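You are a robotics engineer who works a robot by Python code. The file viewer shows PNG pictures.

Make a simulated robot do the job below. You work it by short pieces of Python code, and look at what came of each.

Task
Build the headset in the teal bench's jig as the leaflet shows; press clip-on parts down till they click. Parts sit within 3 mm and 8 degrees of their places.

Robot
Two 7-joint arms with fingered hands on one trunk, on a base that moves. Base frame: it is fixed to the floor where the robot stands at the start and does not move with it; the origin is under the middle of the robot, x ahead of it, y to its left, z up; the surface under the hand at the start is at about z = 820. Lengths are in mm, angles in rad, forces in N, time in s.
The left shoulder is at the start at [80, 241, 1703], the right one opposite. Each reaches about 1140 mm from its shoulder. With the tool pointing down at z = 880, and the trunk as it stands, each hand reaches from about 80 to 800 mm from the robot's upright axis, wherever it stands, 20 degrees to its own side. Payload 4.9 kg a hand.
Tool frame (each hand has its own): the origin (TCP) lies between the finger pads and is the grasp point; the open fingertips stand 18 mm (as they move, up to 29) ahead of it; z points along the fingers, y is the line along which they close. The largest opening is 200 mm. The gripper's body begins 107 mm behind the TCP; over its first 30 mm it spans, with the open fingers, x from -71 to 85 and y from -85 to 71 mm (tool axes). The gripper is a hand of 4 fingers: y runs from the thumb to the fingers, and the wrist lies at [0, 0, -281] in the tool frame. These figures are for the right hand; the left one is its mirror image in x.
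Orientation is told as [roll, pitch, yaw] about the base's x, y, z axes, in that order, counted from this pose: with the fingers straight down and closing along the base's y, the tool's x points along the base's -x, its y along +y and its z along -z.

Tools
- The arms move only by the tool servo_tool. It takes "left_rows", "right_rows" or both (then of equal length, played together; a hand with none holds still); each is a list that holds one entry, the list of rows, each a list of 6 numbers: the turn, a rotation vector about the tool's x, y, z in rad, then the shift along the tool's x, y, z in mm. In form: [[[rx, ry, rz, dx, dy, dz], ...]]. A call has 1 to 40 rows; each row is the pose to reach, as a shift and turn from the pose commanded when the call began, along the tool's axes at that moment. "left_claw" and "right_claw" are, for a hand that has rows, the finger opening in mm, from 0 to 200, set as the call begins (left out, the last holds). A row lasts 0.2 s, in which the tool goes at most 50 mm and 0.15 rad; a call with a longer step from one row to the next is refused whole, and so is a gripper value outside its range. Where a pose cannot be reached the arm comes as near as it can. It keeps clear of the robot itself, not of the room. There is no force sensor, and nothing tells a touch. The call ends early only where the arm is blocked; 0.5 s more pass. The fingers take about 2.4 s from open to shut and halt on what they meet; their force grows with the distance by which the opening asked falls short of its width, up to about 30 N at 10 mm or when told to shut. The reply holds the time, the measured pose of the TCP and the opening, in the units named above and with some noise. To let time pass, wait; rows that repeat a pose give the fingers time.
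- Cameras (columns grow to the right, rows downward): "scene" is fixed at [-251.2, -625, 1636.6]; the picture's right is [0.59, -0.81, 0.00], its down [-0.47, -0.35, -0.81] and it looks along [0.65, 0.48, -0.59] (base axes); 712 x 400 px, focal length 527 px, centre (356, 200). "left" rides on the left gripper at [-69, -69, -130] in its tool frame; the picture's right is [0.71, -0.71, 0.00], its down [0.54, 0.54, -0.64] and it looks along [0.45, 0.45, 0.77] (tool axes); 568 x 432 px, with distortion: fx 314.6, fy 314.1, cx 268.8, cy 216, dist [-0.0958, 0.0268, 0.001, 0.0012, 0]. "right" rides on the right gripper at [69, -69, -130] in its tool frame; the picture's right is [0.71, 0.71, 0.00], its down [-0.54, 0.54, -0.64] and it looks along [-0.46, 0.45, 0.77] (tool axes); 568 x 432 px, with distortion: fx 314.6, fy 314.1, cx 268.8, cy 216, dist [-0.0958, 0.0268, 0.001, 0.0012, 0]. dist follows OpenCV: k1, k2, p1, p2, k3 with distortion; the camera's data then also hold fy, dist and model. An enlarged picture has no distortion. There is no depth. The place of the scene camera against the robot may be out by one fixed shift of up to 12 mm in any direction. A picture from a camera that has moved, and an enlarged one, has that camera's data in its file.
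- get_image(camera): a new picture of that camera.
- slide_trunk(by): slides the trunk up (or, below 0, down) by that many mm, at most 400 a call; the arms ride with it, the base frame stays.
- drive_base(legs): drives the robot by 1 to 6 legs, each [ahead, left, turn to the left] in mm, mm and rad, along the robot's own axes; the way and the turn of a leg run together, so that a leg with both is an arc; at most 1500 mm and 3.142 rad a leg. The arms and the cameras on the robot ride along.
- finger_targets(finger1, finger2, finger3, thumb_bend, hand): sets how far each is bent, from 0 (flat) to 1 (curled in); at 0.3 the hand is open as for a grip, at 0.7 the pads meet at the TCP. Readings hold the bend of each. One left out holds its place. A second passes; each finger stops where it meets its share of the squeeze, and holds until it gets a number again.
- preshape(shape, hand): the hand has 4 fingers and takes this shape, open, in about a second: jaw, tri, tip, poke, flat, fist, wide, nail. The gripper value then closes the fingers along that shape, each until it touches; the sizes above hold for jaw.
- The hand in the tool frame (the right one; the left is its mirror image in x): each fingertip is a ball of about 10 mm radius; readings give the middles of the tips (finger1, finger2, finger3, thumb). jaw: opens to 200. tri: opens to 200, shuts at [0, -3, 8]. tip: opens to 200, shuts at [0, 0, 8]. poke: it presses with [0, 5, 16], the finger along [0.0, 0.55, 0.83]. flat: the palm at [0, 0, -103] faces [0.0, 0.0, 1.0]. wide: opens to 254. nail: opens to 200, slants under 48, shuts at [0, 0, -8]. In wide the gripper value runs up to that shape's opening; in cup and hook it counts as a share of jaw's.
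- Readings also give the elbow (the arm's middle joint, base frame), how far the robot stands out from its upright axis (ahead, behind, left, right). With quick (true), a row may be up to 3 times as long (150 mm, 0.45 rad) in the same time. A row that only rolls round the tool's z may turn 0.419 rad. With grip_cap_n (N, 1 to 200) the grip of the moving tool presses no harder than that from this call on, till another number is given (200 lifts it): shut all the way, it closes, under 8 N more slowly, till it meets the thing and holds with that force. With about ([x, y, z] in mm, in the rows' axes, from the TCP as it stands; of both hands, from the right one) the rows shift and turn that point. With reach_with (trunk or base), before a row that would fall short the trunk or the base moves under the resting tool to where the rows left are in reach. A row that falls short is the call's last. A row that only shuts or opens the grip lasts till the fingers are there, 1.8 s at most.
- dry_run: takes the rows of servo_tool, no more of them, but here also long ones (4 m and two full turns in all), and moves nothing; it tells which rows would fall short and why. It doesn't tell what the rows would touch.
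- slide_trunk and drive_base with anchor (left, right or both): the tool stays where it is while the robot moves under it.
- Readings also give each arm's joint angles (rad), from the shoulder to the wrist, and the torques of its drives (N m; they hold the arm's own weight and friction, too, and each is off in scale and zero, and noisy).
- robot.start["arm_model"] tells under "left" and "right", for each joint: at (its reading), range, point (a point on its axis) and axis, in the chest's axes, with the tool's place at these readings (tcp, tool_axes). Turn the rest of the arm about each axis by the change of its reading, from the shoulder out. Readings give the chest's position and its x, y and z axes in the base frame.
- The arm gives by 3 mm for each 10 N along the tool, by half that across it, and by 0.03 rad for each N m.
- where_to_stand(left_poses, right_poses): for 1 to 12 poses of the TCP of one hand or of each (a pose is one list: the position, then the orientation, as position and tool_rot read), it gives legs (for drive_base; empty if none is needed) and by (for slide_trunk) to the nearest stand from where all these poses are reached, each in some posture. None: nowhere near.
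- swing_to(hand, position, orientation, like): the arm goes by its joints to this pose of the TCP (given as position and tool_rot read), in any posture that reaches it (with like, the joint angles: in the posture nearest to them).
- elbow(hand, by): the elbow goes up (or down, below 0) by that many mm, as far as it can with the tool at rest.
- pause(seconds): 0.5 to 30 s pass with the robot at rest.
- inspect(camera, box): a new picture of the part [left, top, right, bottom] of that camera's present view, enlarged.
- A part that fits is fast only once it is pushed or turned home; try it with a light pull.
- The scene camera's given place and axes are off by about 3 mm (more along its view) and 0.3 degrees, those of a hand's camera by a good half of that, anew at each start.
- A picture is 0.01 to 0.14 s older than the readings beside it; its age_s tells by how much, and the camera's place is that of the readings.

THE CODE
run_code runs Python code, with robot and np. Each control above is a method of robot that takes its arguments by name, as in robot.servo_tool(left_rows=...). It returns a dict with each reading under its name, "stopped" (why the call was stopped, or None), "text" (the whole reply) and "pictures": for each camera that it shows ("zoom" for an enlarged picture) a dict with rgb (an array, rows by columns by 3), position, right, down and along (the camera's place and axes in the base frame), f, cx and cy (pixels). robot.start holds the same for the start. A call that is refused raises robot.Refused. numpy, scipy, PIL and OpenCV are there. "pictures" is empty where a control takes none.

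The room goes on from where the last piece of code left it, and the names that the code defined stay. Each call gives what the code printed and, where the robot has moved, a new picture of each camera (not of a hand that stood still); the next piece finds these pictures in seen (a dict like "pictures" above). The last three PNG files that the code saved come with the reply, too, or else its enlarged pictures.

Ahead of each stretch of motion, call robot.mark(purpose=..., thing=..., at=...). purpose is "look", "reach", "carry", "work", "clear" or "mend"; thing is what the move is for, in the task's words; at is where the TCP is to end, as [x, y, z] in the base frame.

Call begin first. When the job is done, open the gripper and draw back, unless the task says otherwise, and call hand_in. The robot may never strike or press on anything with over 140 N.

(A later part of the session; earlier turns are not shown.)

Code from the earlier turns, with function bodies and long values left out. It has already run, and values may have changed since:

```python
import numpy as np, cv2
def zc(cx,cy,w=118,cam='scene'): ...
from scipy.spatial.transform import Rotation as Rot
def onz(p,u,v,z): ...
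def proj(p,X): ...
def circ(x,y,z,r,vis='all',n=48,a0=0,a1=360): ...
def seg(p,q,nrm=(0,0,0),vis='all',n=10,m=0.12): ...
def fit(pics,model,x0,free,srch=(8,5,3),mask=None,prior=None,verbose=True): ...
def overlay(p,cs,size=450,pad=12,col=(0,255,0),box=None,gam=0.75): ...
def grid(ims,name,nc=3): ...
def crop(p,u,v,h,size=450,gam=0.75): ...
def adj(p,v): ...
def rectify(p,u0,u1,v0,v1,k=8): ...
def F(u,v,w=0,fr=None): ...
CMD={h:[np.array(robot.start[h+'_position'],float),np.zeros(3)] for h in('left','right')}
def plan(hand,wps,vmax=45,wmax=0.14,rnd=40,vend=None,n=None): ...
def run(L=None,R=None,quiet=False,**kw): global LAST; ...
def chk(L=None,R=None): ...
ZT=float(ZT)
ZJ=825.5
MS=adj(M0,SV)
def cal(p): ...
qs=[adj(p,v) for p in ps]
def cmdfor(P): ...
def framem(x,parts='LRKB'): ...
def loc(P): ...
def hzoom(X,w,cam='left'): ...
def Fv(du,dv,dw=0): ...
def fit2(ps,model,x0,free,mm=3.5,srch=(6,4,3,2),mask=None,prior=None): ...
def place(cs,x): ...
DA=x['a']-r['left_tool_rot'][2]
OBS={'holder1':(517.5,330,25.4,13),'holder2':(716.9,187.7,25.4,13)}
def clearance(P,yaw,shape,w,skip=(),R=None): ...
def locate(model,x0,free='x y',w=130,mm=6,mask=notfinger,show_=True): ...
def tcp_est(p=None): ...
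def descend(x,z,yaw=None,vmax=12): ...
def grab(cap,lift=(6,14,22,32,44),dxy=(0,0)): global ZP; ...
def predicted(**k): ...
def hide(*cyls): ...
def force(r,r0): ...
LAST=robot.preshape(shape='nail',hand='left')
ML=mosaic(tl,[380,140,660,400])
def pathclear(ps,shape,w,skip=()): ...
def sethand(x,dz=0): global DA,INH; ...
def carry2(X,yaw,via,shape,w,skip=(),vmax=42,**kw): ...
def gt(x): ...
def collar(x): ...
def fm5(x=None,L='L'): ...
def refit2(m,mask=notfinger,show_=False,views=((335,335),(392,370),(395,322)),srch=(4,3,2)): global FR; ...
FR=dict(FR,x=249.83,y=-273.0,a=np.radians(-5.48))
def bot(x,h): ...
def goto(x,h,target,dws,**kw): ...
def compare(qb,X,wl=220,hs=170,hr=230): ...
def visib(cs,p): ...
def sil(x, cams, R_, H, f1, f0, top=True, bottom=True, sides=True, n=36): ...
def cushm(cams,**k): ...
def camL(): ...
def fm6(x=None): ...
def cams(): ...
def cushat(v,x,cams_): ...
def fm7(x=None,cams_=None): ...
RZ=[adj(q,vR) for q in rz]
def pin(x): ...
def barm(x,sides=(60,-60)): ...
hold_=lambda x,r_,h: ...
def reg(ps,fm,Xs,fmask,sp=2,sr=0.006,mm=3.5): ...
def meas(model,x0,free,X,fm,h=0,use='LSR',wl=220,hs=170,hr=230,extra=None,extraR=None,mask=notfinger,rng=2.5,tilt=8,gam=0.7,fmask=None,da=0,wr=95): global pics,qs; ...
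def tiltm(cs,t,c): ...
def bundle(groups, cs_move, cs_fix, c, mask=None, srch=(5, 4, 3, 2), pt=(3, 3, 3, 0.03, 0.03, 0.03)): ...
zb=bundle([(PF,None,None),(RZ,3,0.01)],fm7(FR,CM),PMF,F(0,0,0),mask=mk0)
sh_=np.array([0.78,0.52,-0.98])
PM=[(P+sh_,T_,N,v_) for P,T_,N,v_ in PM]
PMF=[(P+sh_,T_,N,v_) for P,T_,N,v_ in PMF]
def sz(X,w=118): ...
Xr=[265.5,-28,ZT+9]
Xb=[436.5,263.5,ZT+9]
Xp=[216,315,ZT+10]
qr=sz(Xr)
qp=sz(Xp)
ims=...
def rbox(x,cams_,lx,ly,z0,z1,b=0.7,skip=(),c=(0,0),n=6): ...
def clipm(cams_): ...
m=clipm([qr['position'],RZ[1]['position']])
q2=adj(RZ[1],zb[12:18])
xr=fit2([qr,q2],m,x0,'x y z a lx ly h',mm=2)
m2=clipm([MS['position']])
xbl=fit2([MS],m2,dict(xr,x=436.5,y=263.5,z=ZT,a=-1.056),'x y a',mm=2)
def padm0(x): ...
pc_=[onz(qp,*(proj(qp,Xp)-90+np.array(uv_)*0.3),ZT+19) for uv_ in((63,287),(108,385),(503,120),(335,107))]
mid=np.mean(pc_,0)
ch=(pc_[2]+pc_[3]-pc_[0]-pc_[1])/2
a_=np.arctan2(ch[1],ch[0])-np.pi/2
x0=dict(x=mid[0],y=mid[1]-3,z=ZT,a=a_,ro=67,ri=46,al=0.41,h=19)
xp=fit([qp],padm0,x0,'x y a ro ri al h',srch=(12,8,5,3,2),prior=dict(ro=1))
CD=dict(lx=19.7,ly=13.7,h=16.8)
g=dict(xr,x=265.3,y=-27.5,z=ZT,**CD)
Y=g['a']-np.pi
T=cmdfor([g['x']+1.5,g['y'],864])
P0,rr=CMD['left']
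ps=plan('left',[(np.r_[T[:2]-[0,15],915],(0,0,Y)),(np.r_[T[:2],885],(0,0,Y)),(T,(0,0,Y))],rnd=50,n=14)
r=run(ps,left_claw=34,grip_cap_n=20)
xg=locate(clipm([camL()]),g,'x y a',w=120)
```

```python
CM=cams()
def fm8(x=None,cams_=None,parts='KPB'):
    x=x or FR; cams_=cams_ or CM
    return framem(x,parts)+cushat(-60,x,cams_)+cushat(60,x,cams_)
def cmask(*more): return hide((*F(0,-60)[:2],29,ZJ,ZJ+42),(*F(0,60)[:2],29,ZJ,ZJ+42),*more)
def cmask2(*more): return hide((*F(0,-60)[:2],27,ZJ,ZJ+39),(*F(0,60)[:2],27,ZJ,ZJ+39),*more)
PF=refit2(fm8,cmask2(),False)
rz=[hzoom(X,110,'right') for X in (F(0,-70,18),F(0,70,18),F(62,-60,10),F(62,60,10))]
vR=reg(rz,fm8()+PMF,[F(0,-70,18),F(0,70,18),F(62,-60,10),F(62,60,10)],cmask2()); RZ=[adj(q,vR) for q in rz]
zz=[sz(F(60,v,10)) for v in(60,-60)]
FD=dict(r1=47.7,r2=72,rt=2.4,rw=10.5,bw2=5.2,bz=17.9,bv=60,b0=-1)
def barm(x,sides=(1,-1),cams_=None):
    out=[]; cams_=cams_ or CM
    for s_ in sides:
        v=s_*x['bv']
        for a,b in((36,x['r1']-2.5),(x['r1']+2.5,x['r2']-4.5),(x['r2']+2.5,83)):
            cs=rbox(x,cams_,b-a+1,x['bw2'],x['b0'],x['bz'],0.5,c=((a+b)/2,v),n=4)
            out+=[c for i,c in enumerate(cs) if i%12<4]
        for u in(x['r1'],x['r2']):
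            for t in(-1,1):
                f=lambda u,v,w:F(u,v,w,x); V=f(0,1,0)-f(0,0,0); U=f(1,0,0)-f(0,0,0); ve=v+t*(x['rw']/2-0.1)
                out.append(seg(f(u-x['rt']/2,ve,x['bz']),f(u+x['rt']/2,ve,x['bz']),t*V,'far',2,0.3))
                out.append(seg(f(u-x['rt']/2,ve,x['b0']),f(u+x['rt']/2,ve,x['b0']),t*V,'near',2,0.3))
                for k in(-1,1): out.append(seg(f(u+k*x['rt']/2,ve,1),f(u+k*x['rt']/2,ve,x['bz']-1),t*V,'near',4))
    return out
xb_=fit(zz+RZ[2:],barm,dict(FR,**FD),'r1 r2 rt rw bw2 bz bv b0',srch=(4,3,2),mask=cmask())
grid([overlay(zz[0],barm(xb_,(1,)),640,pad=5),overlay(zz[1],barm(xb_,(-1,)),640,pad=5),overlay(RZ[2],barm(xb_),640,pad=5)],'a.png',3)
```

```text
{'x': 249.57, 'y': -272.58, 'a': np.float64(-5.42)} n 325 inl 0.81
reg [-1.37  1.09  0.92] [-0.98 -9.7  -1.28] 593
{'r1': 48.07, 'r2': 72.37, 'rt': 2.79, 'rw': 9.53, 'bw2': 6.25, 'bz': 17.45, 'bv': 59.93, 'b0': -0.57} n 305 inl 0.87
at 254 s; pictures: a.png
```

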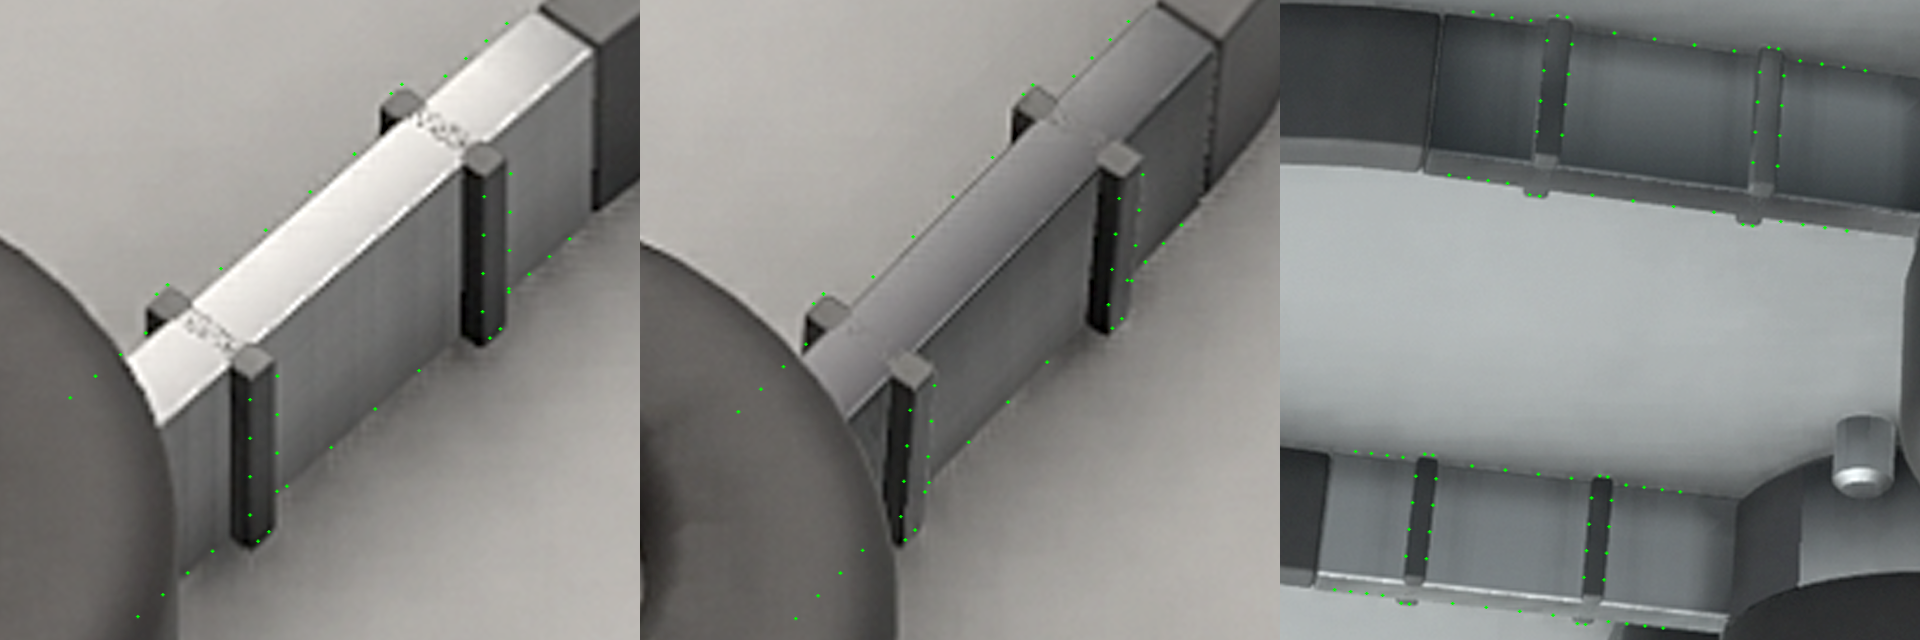

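```python
FD={k:xb_[k] for k in FD}; FD['bv']=60
r=descend(xg,840.3,yaw=xg['a']-np.pi)
grab(5); OBS.pop('red')
x1=locate(clipm([camL()]),dict(xg),'x y a',w=120); sethand(x1)
```

```text
left t 254.7 pos [266.7 -28.5 839.7] -cmd [-0.46 -0.93  1.49] rot err mrad [-1.09  4.98  0.82] w 35.0 stopped None
left t 256.4 pos [266.8 -28.6 839.3] -cmd [-0.36 -1.03  1.09] rot err mrad [-1.09  4.98  0.82] w 10.1 stopped None
[[-135.2, -0.6, -5.2], [-0.8, 14.7, 8.2], [130.1, 0.4, 0.0], [0.0, -15.2, 8.2]] [-1.4, 3.89, -2.76, 8.24, -0.26, -0.18, 0.13]
{'x': 266.59, 'y': -27.95, 'a': np.float64(23.25)} n 17 inl 0.88
in hand [ 0.27 -0.11 20.21] 179.6020477518725
at 256 s; pictures: scene, left, a.png
```

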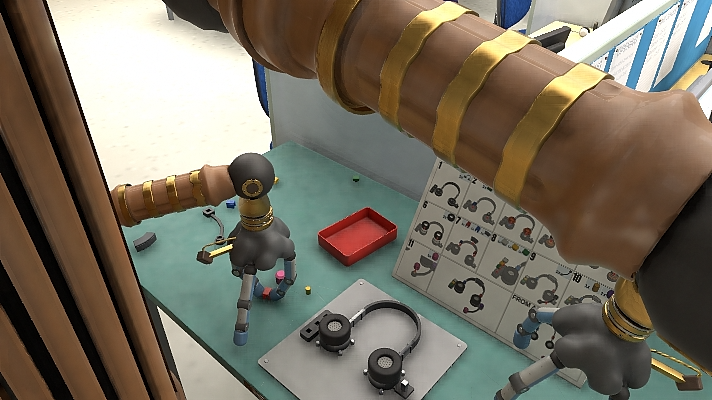

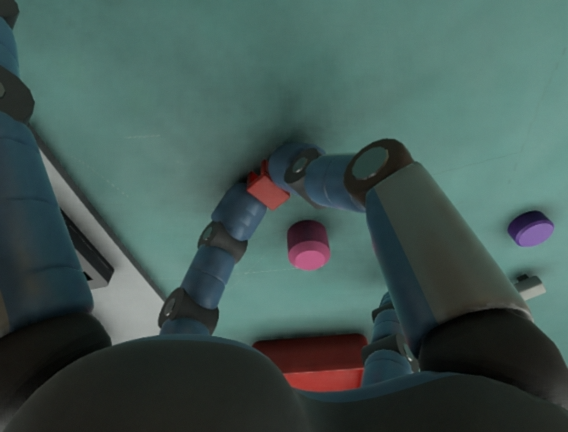

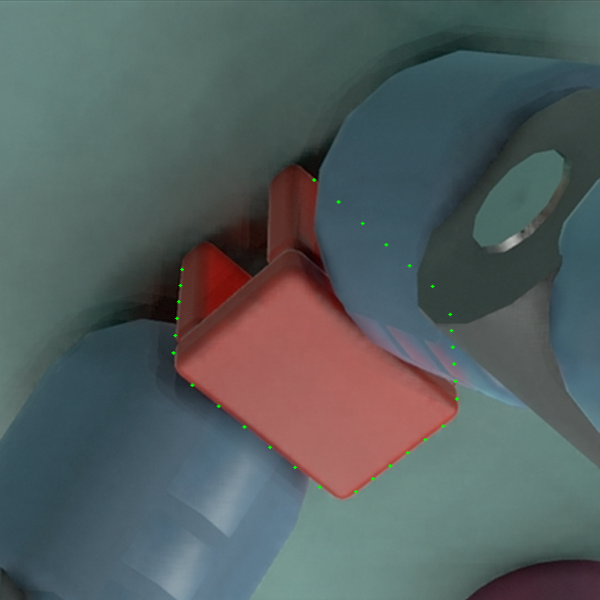

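```python
for n,v in(('stackR',-60),('stackL',60)): OBS[n]=(*F(0,v)[:2],30,50.5)
def colmask(fn,key,dil=9):
    def m(p,P):
        if key not in p:
            k=fn(p['rgb'].astype(int)).astype(np.uint8); k=cv2.morphologyEx(k,cv2.MORPH_OPEN,np.ones((3,3),np.uint8)); p[key]=cv2.dilate(k,np.ones((dil,dil),np.uint8))
        uv=proj(p,P).astype(int); H,W=p[key].shape
        return p[key][np.clip(uv[:,1],0,H-1),np.clip(uv[:,0],0,W-1)]>0
    return m
isred=colmask(lambda im:(im[...,0]>1.35*im[...,1]+6)&(im[...,0]>1.35*im[...,2]+6),'_red',11)
X=F(60.1,-60,21.3); robot.mark(purpose='carry',thing='red clip',at=[float(v) for v in X+[0,0,4]])
P0,rr=CMD['left']; Y=FR['a']-DA
r=carry2(X,Y,[(P0+[0,-3,72],rr),((300,-250,918),(0,0,Y))],'tip',14)
CM=cams()
def fm9(x=None,cams_=None,parts='KPB'):
    x=x or FR; return fm8(x,cams_,parts)+barm(dict(x,**FD),cams_=cams_)
xp_=predicted(**CD)
xt=meas(clipm(CM),xp_,'x y z a',F(60,-60,25),fm9()+PM,extra=[F(0,-60,25),F(110,20,18),F(30,50,15)],extraR=[F(0,-70,20)],wl=150,hs=110,hr=150,gam=0.65,fmask=cmask2(),mask=isred,da=3)
```

```text
15 rows, least clearance (14.0, 'stackR')
left t 259.8 pos [ 306.7 -337.8  866.2] -cmd [-0.46  0.47 -0.01] rot err mrad [0.09 1.   0.99] w 9.9 stopped None
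[[-121.3, 0.0, 4.3], [-0.2, 13.7, 7.7], [130.1, 0.4, 0.0], [0.0, -15.2, 8.2]] [-1.85, 20.92, 2.71, 7.91, -0.18, 0.0, 0.06]
reg [-2.08  1.   -0.97] [-1.01 -6.5  -0.2 ] 155
reg [0.05 1.34 0.23] [-0.51 -3.4  -0.9 ] 310
{'x': 305.23, 'y': -337.09, 'z': 846.01, 'a': np.float64(-5.76)} n 50 inl 0.90
origin [ 61.5  -58.97  20.51] bottom [ 61.5  -58.97  20.51] turn -0.34
at 260 s; pictures: scene, left, a.png
```

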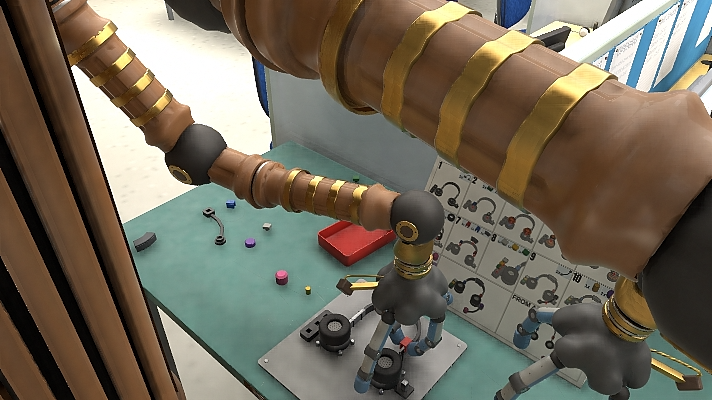

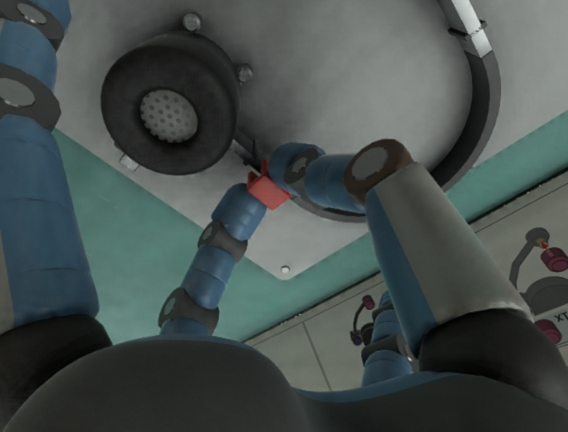

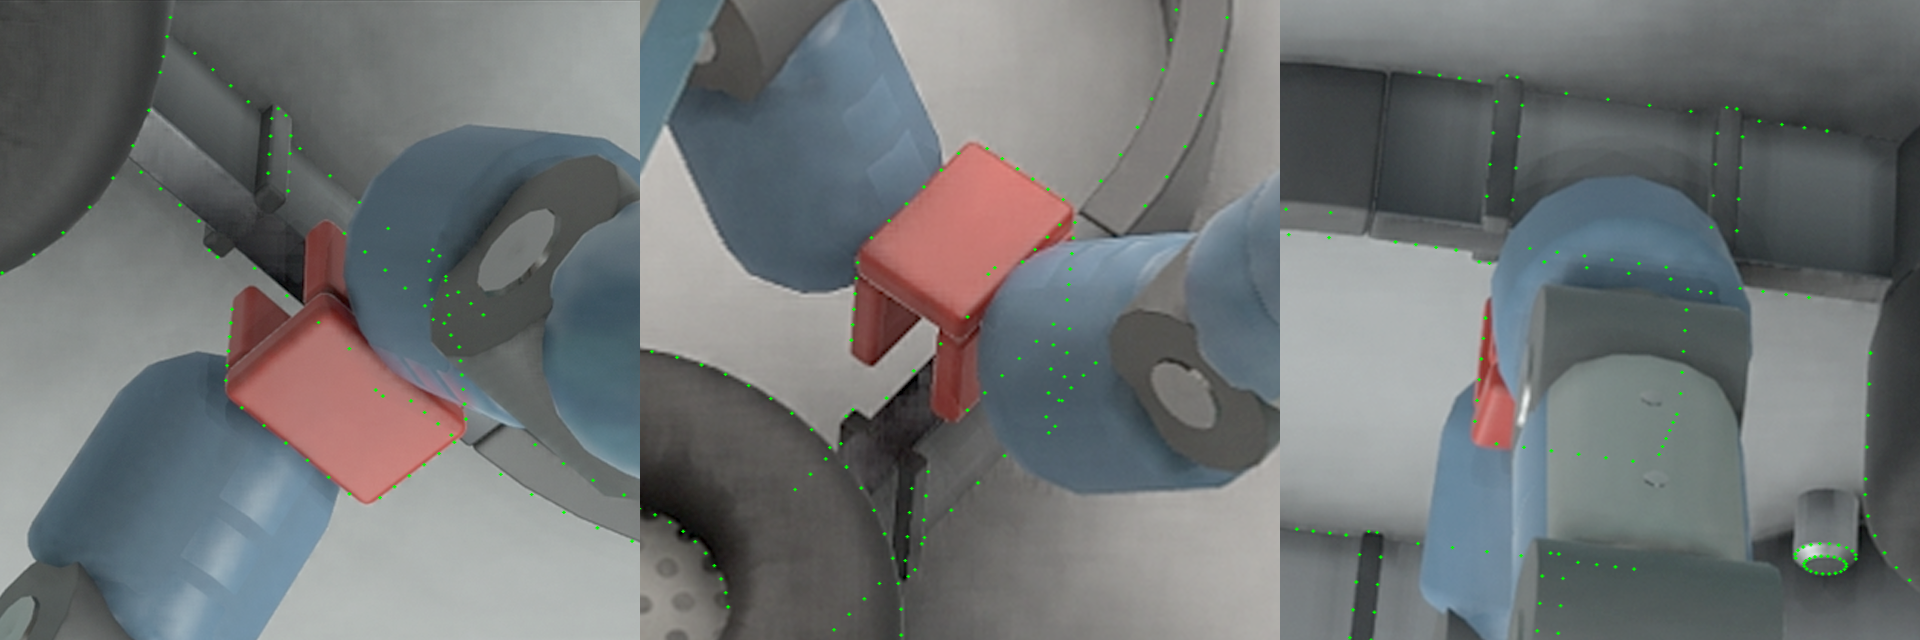

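```python
r0=LAST
xt=goto(xt,0,(60.15,-59.8),[-0.3,-0.8])
kw7=dict(extra=[F(0,-60,25),F(110,20,18),F(30,50,15)],extraR=[F(0,-70,20)],wl=150,hs=110,hr=150,gam=0.65,fmask=cmask2(),mask=isred)
xt=meas(clipm(CM),xt,'x y z a',F(60,-60,25),fm9()+PM,rng=1.5,**kw7)
```

```text
shift [-1.35 -0.83]
left t 260.4 pos [ 307.1 -340.1  865.3] -cmd [ 1.36 -1.13 -0.11] rot err mrad [0.09 1.   0.99] w 9.9 stopped None
[[-121.3, 0.0, 4.3], [-0.2, 13.7, 7.7], [130.1, 0.4, 0.0], [0.0, -15.2, 8.2]] force [-0.14 -0.01 -0.19]
reg [-2.59  1.18 -1.08] [-2.46 -8.16  3.76] 159
reg [-0.68  1.38  0.53] [-1.12 -4.88 -2.11] 309
{'x': 304.61, 'y': -338.39, 'z': 844.86, 'a': np.float64(-5.64)} n 49 inl 0.94
origin [ 61.   -60.32  19.36] bottom [ 61.   -60.32  19.36] turn -0.23
at 260 s; pictures: scene, a.png
```

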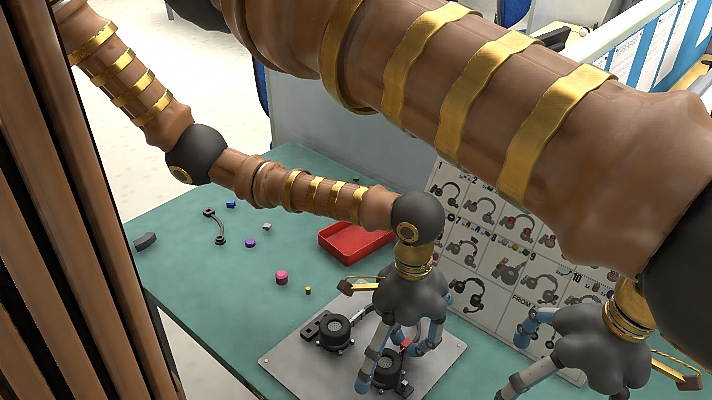

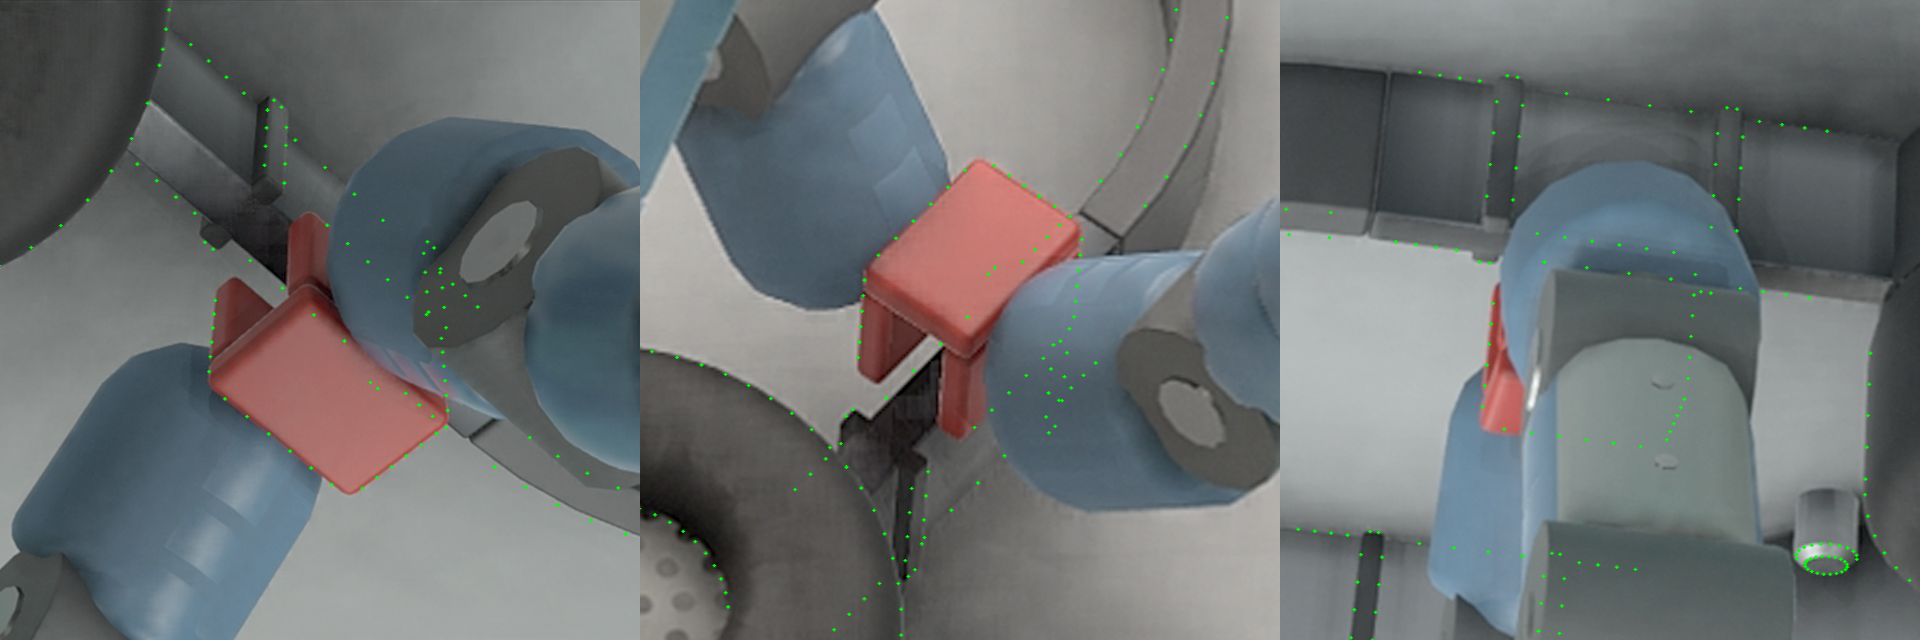

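```python
xt=goto(xt,0,(60.1,-60.15),[0,-0.4,-1.8,-3.6,-5.4])
xt=meas(clipm(CM),xt,'x y z a tx ty',F(60,-60,22),fm9()+PM,rng=2.5,tilt=4,**kw7)
```

```text
shift [-0.9   0.17]
left t 261.7 pos [ 303.8 -339.   861. ] -cmd [-1.06 -0.28  0.99] rot err mrad [0.09 1.   0.99] w 9.9 stopped None
[[-121.3, 0.0, 4.3], [-0.2, 13.7, 7.7], [130.1, 0.4, 0.0], [0.0, -15.2, 8.2]] force [0.17 0.06 0.67]
reg [-2.   -0.01 -0.59] [ 5.47 -3.71  2.48] 137
reg [-0.04  1.7   0.11] [-0.39 -3.81 -1.18] 296
{'x': 303.15, 'y': -338.01, 'z': 839.66, 'a': np.float64(-4.95), 'tx': np.float64(0.77), 'ty': np.float64(-1.0)} n 50 inl 0.94
origin [ 59.51 -60.08  14.16] bottom [ 59.51 -60.08  14.16] turn 0.47
at 262 s; pictures: scene, left, a.png
```

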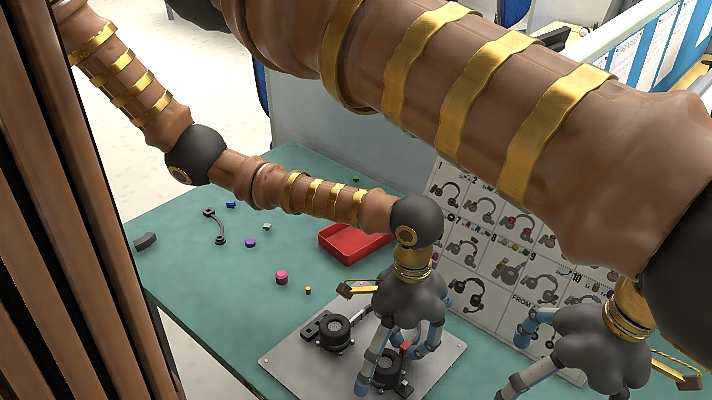

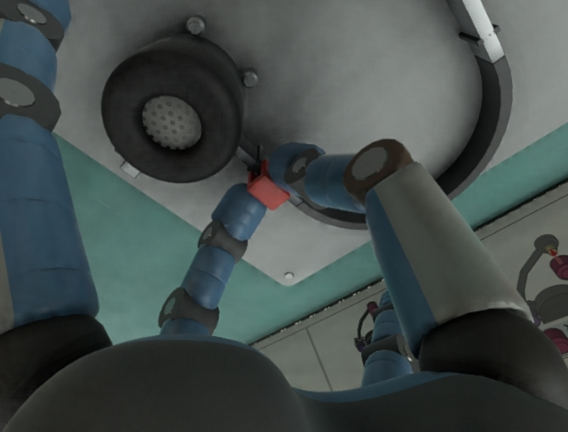

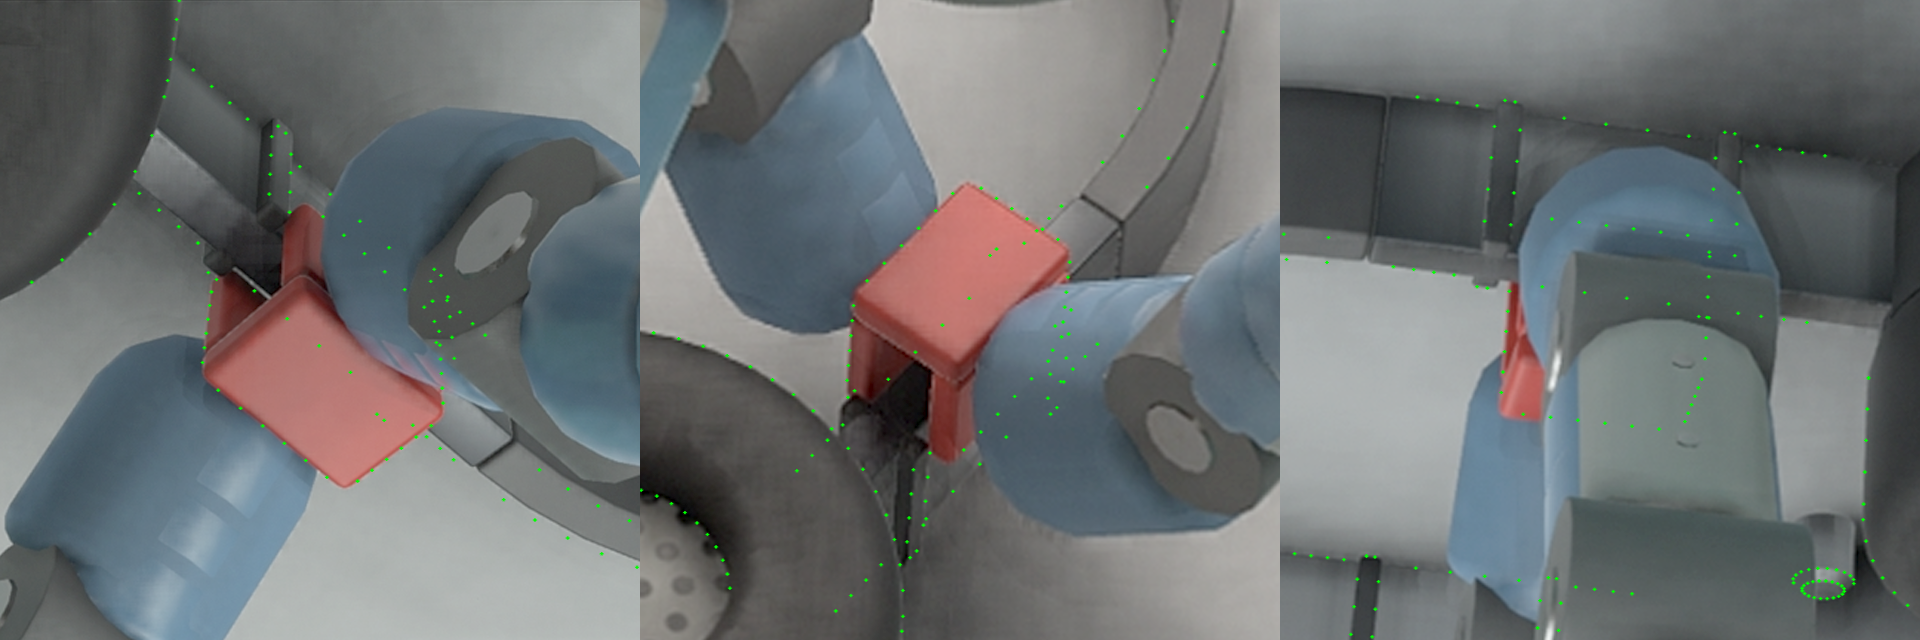

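```python
robot.mark(purpose='work',thing='red clip: press it home',at=[float(v) for v in F(60,-60,24)])
P0,rr=CMD['left']
r=run([(P0+Fv(0.3,0,-d),rr) for d in (3,6.5,9.5,12,14,16,16)]); print(r['left_fingertips'],force(r,r0))
xt=meas(clipm(CM),dict(xt,tx=0,ty=0,**dict(zip('xyz',F(60,-60,4.5)))),'x y z a',F(60,-60,14),fm9()+PM,rng=2,**kw7); qs_before=qs
```

```text
left t 263.2 pos [ 305.  -340.1  847.9] -cmd [-0.16 -1.36  3.89] rot err mrad [-1.91  1.17  0.99] w 9.5 stopped None
[[-121.3, 0.0, 4.3], [-0.2, 13.7, 7.7], [130.1, 0.4, 0.0], [0.0, -15.2, 8.2]] [-0.55  1.48  6.36]
reg [-1.61  0.67  0.76] [ 4.61 -6.24  3.09] 142
reg [0.41 1.41 1.35] [-1.83 -6.3   0.54] 253
{'x': 303.72, 'y': -338.47, 'z': 828.85, 'a': np.float64(-5.26)} n 44 inl 0.82
origin [ 60.13 -60.48   3.35] bottom [ 60.13 -60.48   3.35] turn 0.16
at 263 s; pictures: scene, left, a.png
```

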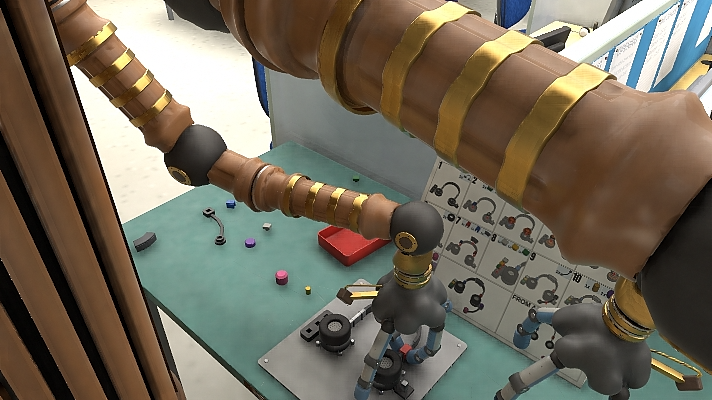

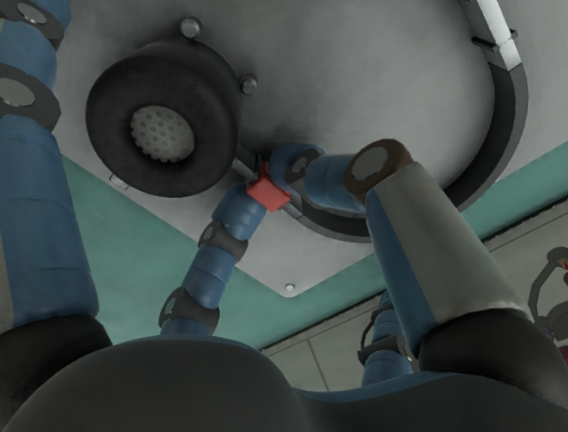

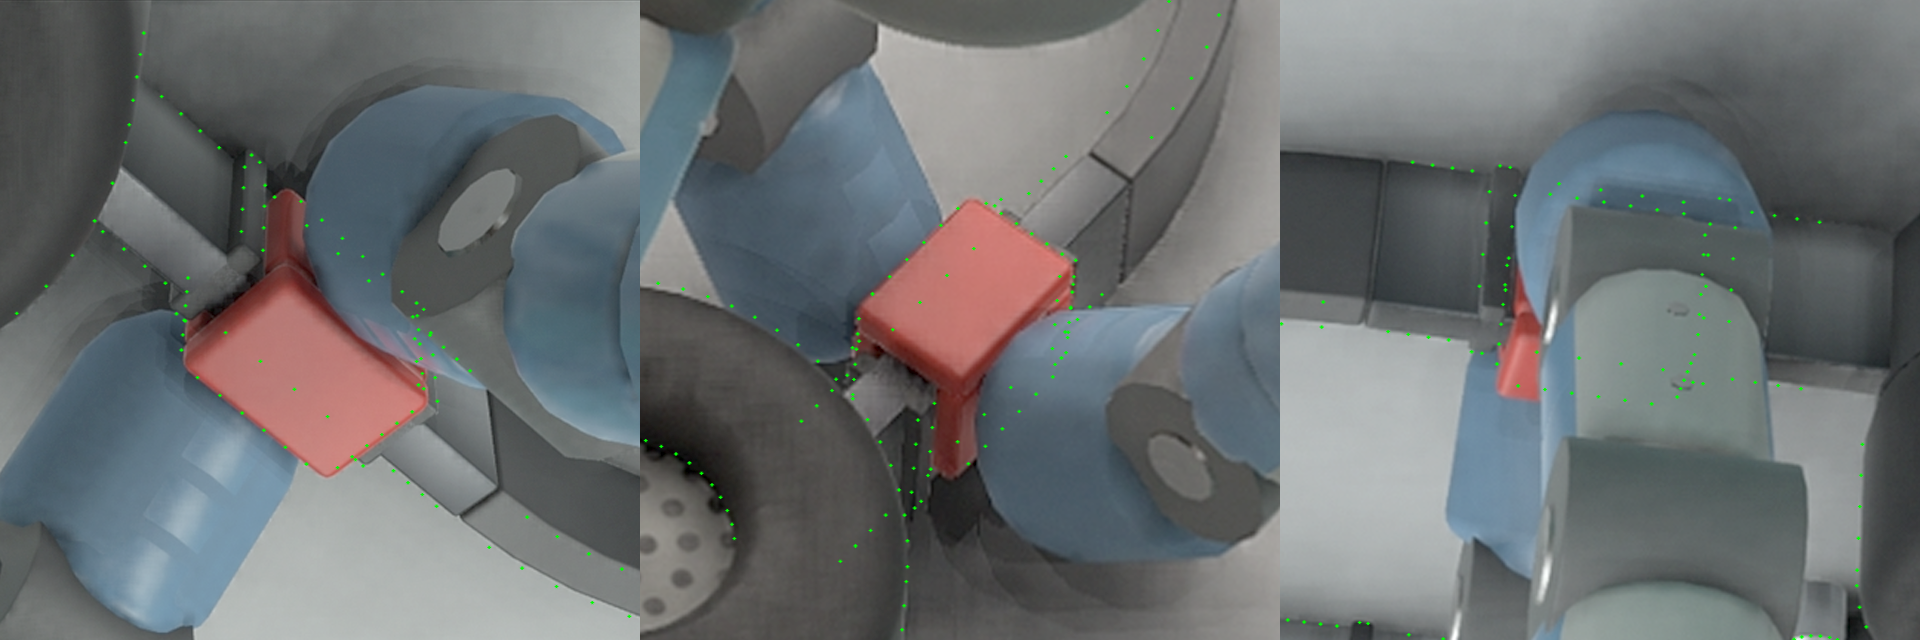

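```python
robot.mark(purpose='work',thing='red clip: light pull',at=[float(v) for v in F(60,-60,26)])
P0,rr=CMD['left']
r=run([(P0+Fv(0,0,d),rr) for d in (2.5,4.8,6.2)]); print(r['left_fingertips'],force(r,r0))
compare(qs_before,F(60,-60,14),hs=110,hr=190)
```

```text
left t 264.2 pos [ 304.1 -339.8  851. ] -cmd [-1.06 -1.06  0.79] rot err mrad [-1.91  1.17  0.99] w 9.3 stopped None
[[-121.3, 0.0, 4.3], [-0.5, 15.4, 9.4], [130.1, 0.4, 0.0], [0.0, -15.2, 8.2]] [-0.11 -0.29 -0.8 ]
at 264 s; pictures: scene, left, a.png
```

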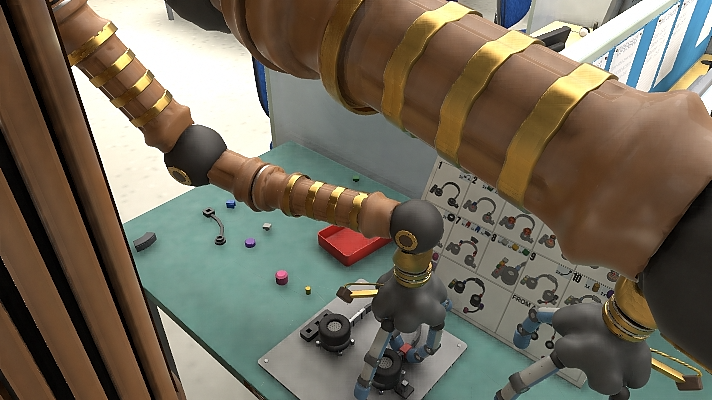

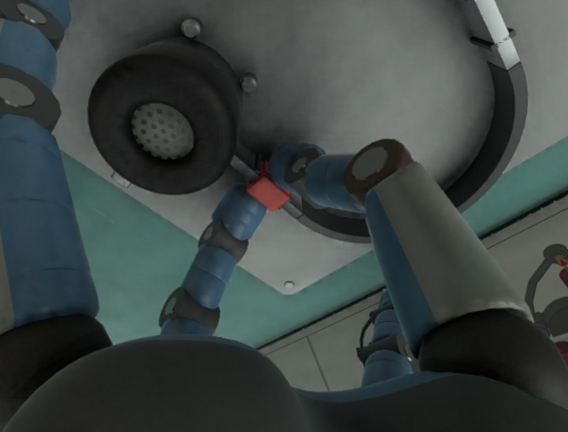

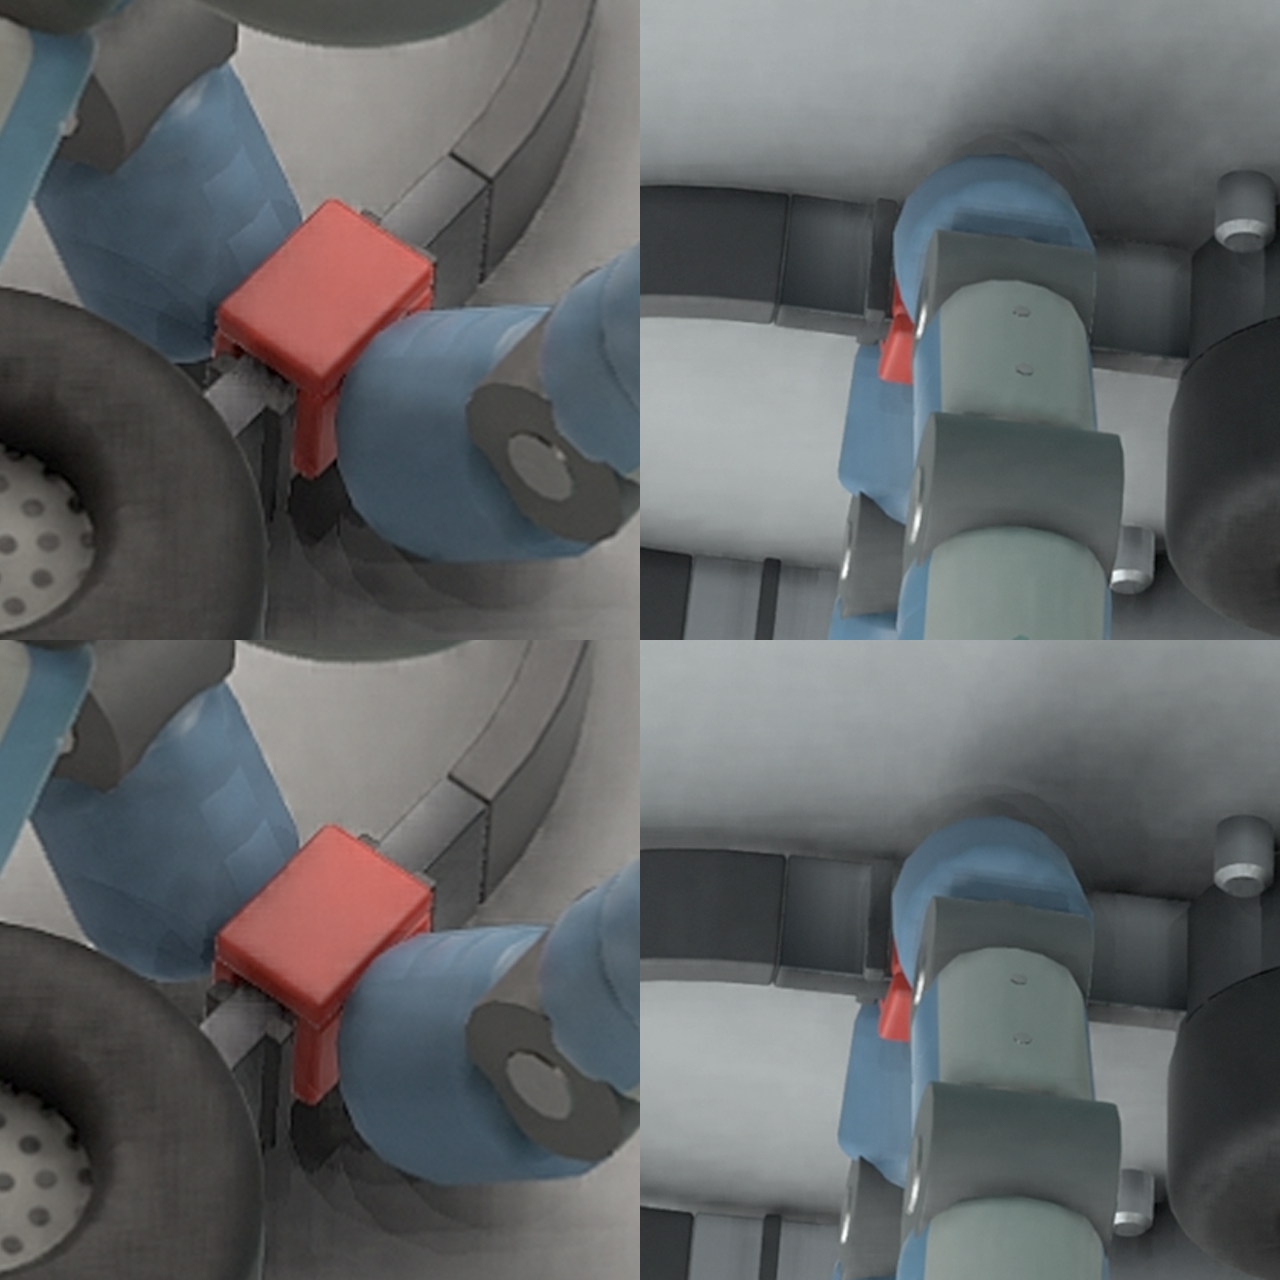

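```python
def letgo(down,claw,ups=(0,0,1.5,7,20,38),dxy=(0,0)):
    P0,rr=CMD['left']
    if down: r=run([(P0+[0,0,-down*0.6],rr),(P0+[0,0,-down],rr)]); P0,rr=CMD['left']
    return run([(P0+np.r_[np.array(dxy)*(d/ups[-1])**2,d],rr) for d in ups],left_claw=claw,grip_cap_n=20)
def reach(g,Y,zh,shape,claw,skip,via,n=None,minc=5,**kw):
    T=cmdfor([g['x']+1.5,g['y'],zh]); R_=(0,0,Y); P0=CMD['left'][0]; d=T[:2]-(via[-1][0][:2] if via else P0[:2]); d=d/np.linalg.norm(d)
    ps=plan('left',via+[(np.r_[T[:2]-d*30,zh+50],R_),(np.r_[T[:2],zh+22],R_),(T,R_)],rnd=50,n=n)
    cl=pathclear(ps,shape,claw,skip); c=chk(ps); print(len(ps),'rows',min(cl),c[:21])
    if 'every row' not in c or min(cl)[0]<minc: print(c,cl); raise Exception('path')
    r=run(ps,**kw); print(r['left_fingertips']); return r
robot.mark(purpose='clear',thing='red clip',at=[float(v) for v in F(60,-60,65)])
r=letgo(2.6,32,ups=(0,0,1.5,7,20,38,52))
g=dict(xbl,**CD); Y=g['a']-np.pi
robot.mark(purpose='reach',thing='blue clip',at=[g['x'],g['y'],840])
P0,rr=CMD['left']
r=reach(g,Y,864,'tip',32,('blue',),[(P0+[5,40,25],rr)])
isblue=colmask(lambda im:(im[...,2]>1.5*im[...,1]+4)&(im[...,2]>1.5*im[...,0]),'_blue',11)
xg=locate(clipm([camL()]),g,'x y a',w=120,mask=isblue); print(tcp_est(),clearance([g['x'],g['y'],840],Y,'tip',32,('blue',)))
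PF=refit2(lambda x:fm9(x,CM[1:]),cmask2(),True)
```

```text
left t 264.7 pos [ 303.6 -338.9  849. ] -cmd [-1.56 -0.16  1.39] rot err mrad [-1.91  1.17  0.99] w 9.3 stopped None
left t 267.8 pos [ 303.6 -338.8  900.8] -cmd [-1.56 -0.06  1.19] rot err mrad [-1.91  1.17  0.99] w 32.0 stopped None
17 rows (29.0, 'boom1') every row is in reach
left t 271.7 pos [438.7 265.6 865.6] -cmd [-1.51 -0.17  2.6 ] rot err mrad [4.36 4.58 0.36] w 32.0 stopped None
[[-145.8, 0.2, -12.8], [0.2, 26.1, 7.9], [143.6, -0.8, -10.7], [-0.2, -26.3, 7.9]]
{'x': 438.52, 'y': 266.41, 'a': np.float64(-60.52)} n 26 inl 0.92
[438.51 265.6  864.82] (15.0, 'boom6')
{'x': 248.94, 'y': -272.48, 'a': np.float64(-5.56)} n 464 inl 0.80
at 272 s; pictures: scene, left, a.png, b.png
```

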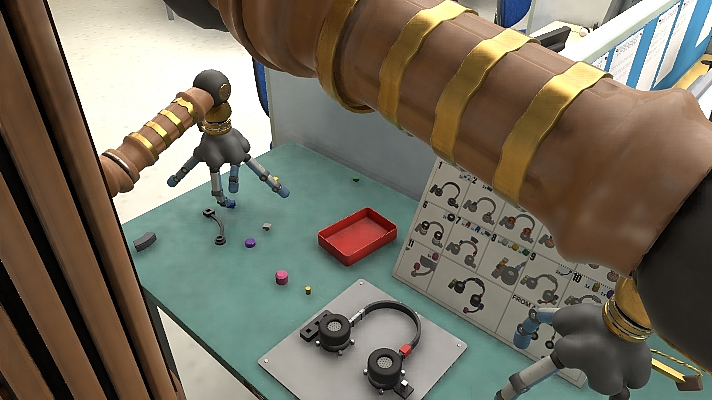

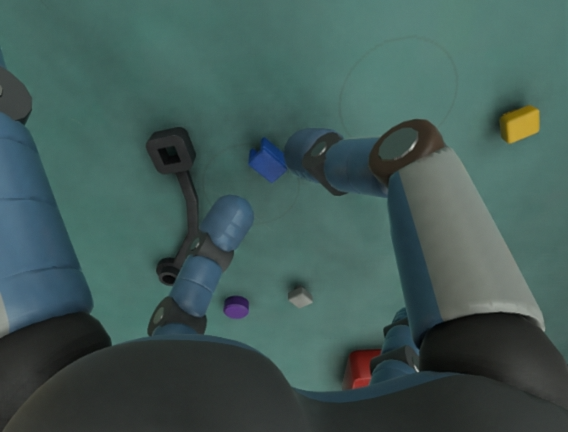

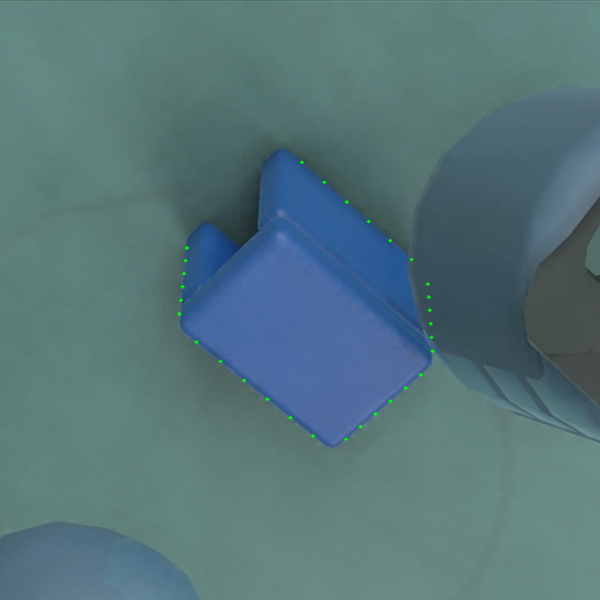

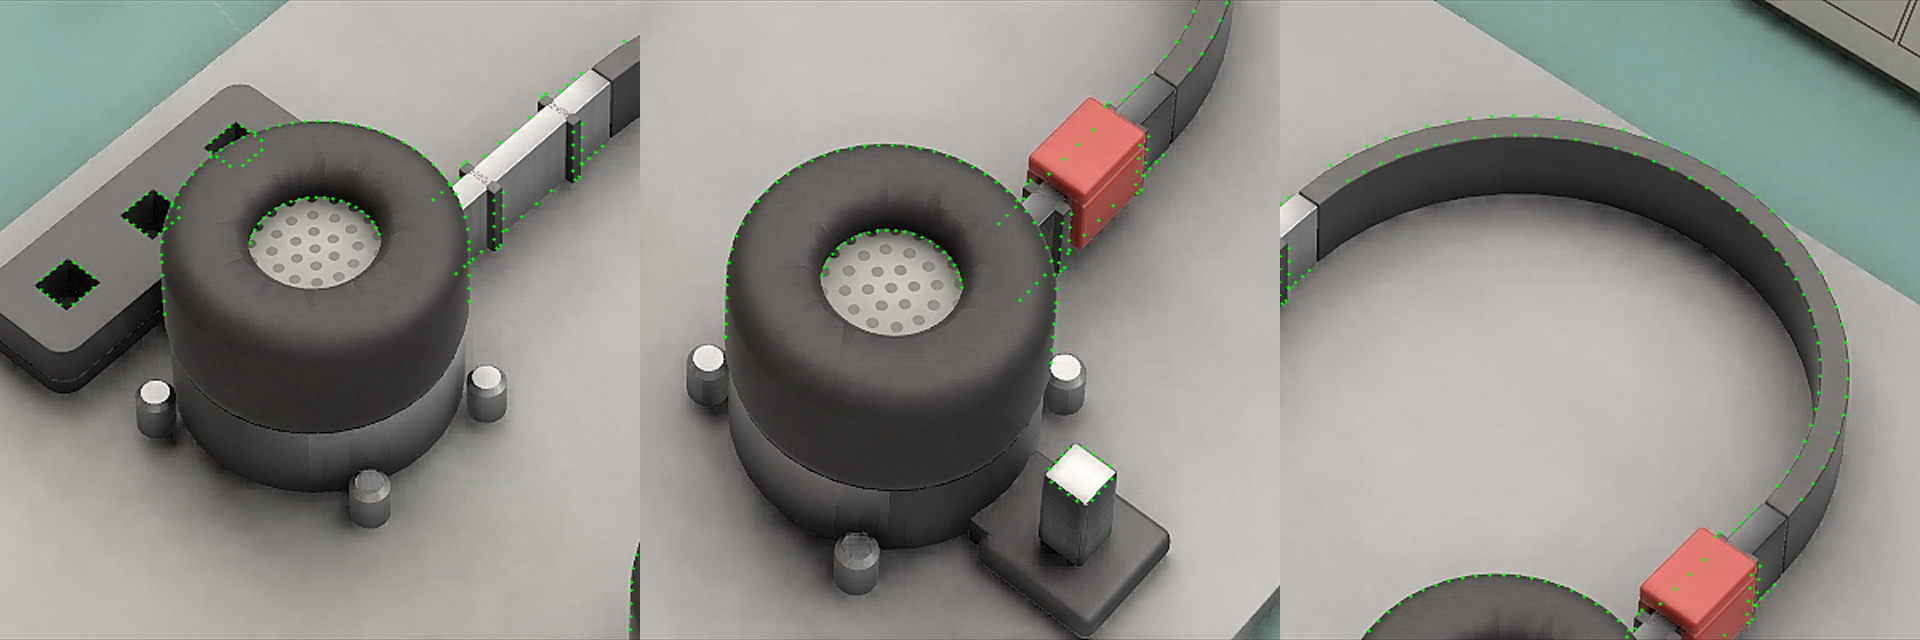

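```python
KEEP={n:hzoom([OBS[n][0],OBS[n][1],ZT+8],w_) for n,w_ in (('boom1',110),('boom2',230),('boom5',100),('kyel',100),('kgrey',95),('cap',95))}
xr2=fit([PF[1]],clipm(CM[1:2]),dict(CD,a=FR['a'],**dict(zip('xyz',F(60,-60,4)))),'x y',srch=(4,3,2),mask=isred); print(loc([xr2[k] for k in 'xyz']))
r=descend(xg,840.6,yaw=xg['a']-np.pi)
grab(5); OBS.pop('blue')
x1=locate(clipm([camL()]),dict(xg),'x y a',w=120,mask=isblue,show_=False); sethand(x1)
X=F(60.1,60,21.3); robot.mark(purpose='carry',thing='blue clip',at=[float(v) for v in X+[0,0,4]])
P0,rr=CMD['left']; Y=FR['a']-DA
r=carry2(X,Y,[(P0+[-3,-10,72],rr+[0,0,0.05]),((330,-150,918),(0,0,Y))],'tip',14)
CM=cams()
def clipat(v,x,cams_): return clipm(cams_)(dict(CD,a=x['a'],**dict(zip('xyz',F(60.1,v,4,x)))))
def fm10(x=None,cams_=None,parts='KPB'):
    x=x or FR; cams_=cams_ or CM; return fm8(x,cams_,parts)+barm(dict(x,**FD),(1,),cams_)+clipat(-60,x,cams_)
kw7=dict(extra=[F(0,60,25),F(110,0,18),F(30,-60,25),F(10,100,12)],extraR=[F(30,-70,20)],wl=150,hs=110,hr=150,gam=0.65,fmask=cmask2(),mask=isblue)
xt=meas(clipm(CM),predicted(**CD),'x y z a',F(60,60,25),fm10()+PM,da=3,**kw7)
```

```text
{'x': 303.13, 'y': -337.82} n 28 inl 0.93
[ 60.27 -59.78   4.  ]
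left t 272.8 pos [440.6 265.9 840. ] -cmd [ 0.38 -0.69  1.22] rot err mrad [-0.61  3.1  -0.23] w 32.0 stopped None
left t 274.3 pos [440.7 265.9 840.2] -cmd [ 0.48 -0.69  1.42] rot err mrad [-0.61  3.1  -0.23] w 7.7 stopped None
[[-137.5, -0.6, -6.4], [0.2, 14.7, 8.9], [135.2, 0.2, -4.9], [0.5, -13.8, 9.5]] [-1.47, 7.7, -1.02, 8.78, -0.27, -0.05, 0.1]
{'x': 438.83, 'y': 266.77, 'a': np.float64(-60.28)} n 19 inl 0.89
in hand [-1.06  0.36 20.64] 180.2461986135819
19 rows, least clearance (13.0, 'stackL')
left t 278.4 pos [ 319.  -219.4  867.6] -cmd [-0.36 -0.87  0.96] rot err mrad [-1.79  2.19  2.73] w 8.3 stopped None
[[-128.4, -0.1, 0.7], [-0.3, 15.1, 8.2], [121.8, -0.2, 2.7], [-0.2, -14.3, 8.4]] [-0.89, 13.14, 1.05, 8.73, -0.36, 0.02, 0.07]
reg [-2.07  0.24 -0.76] [-1.96 -7.72 -2.29] 227
reg [-0.41  1.46 -1.11] [ 1.48 -1.41 -2.84] 336
{'x': 316.49, 'y': -219.81, 'z': 846.29, 'a': np.float64(-6.32)} n 28 inl 1.00
origin [62.13 58.97 20.79] bottom [62.13 58.97 20.79] turn -0.76
at 278 s; pictures: scene, left, a.png
```

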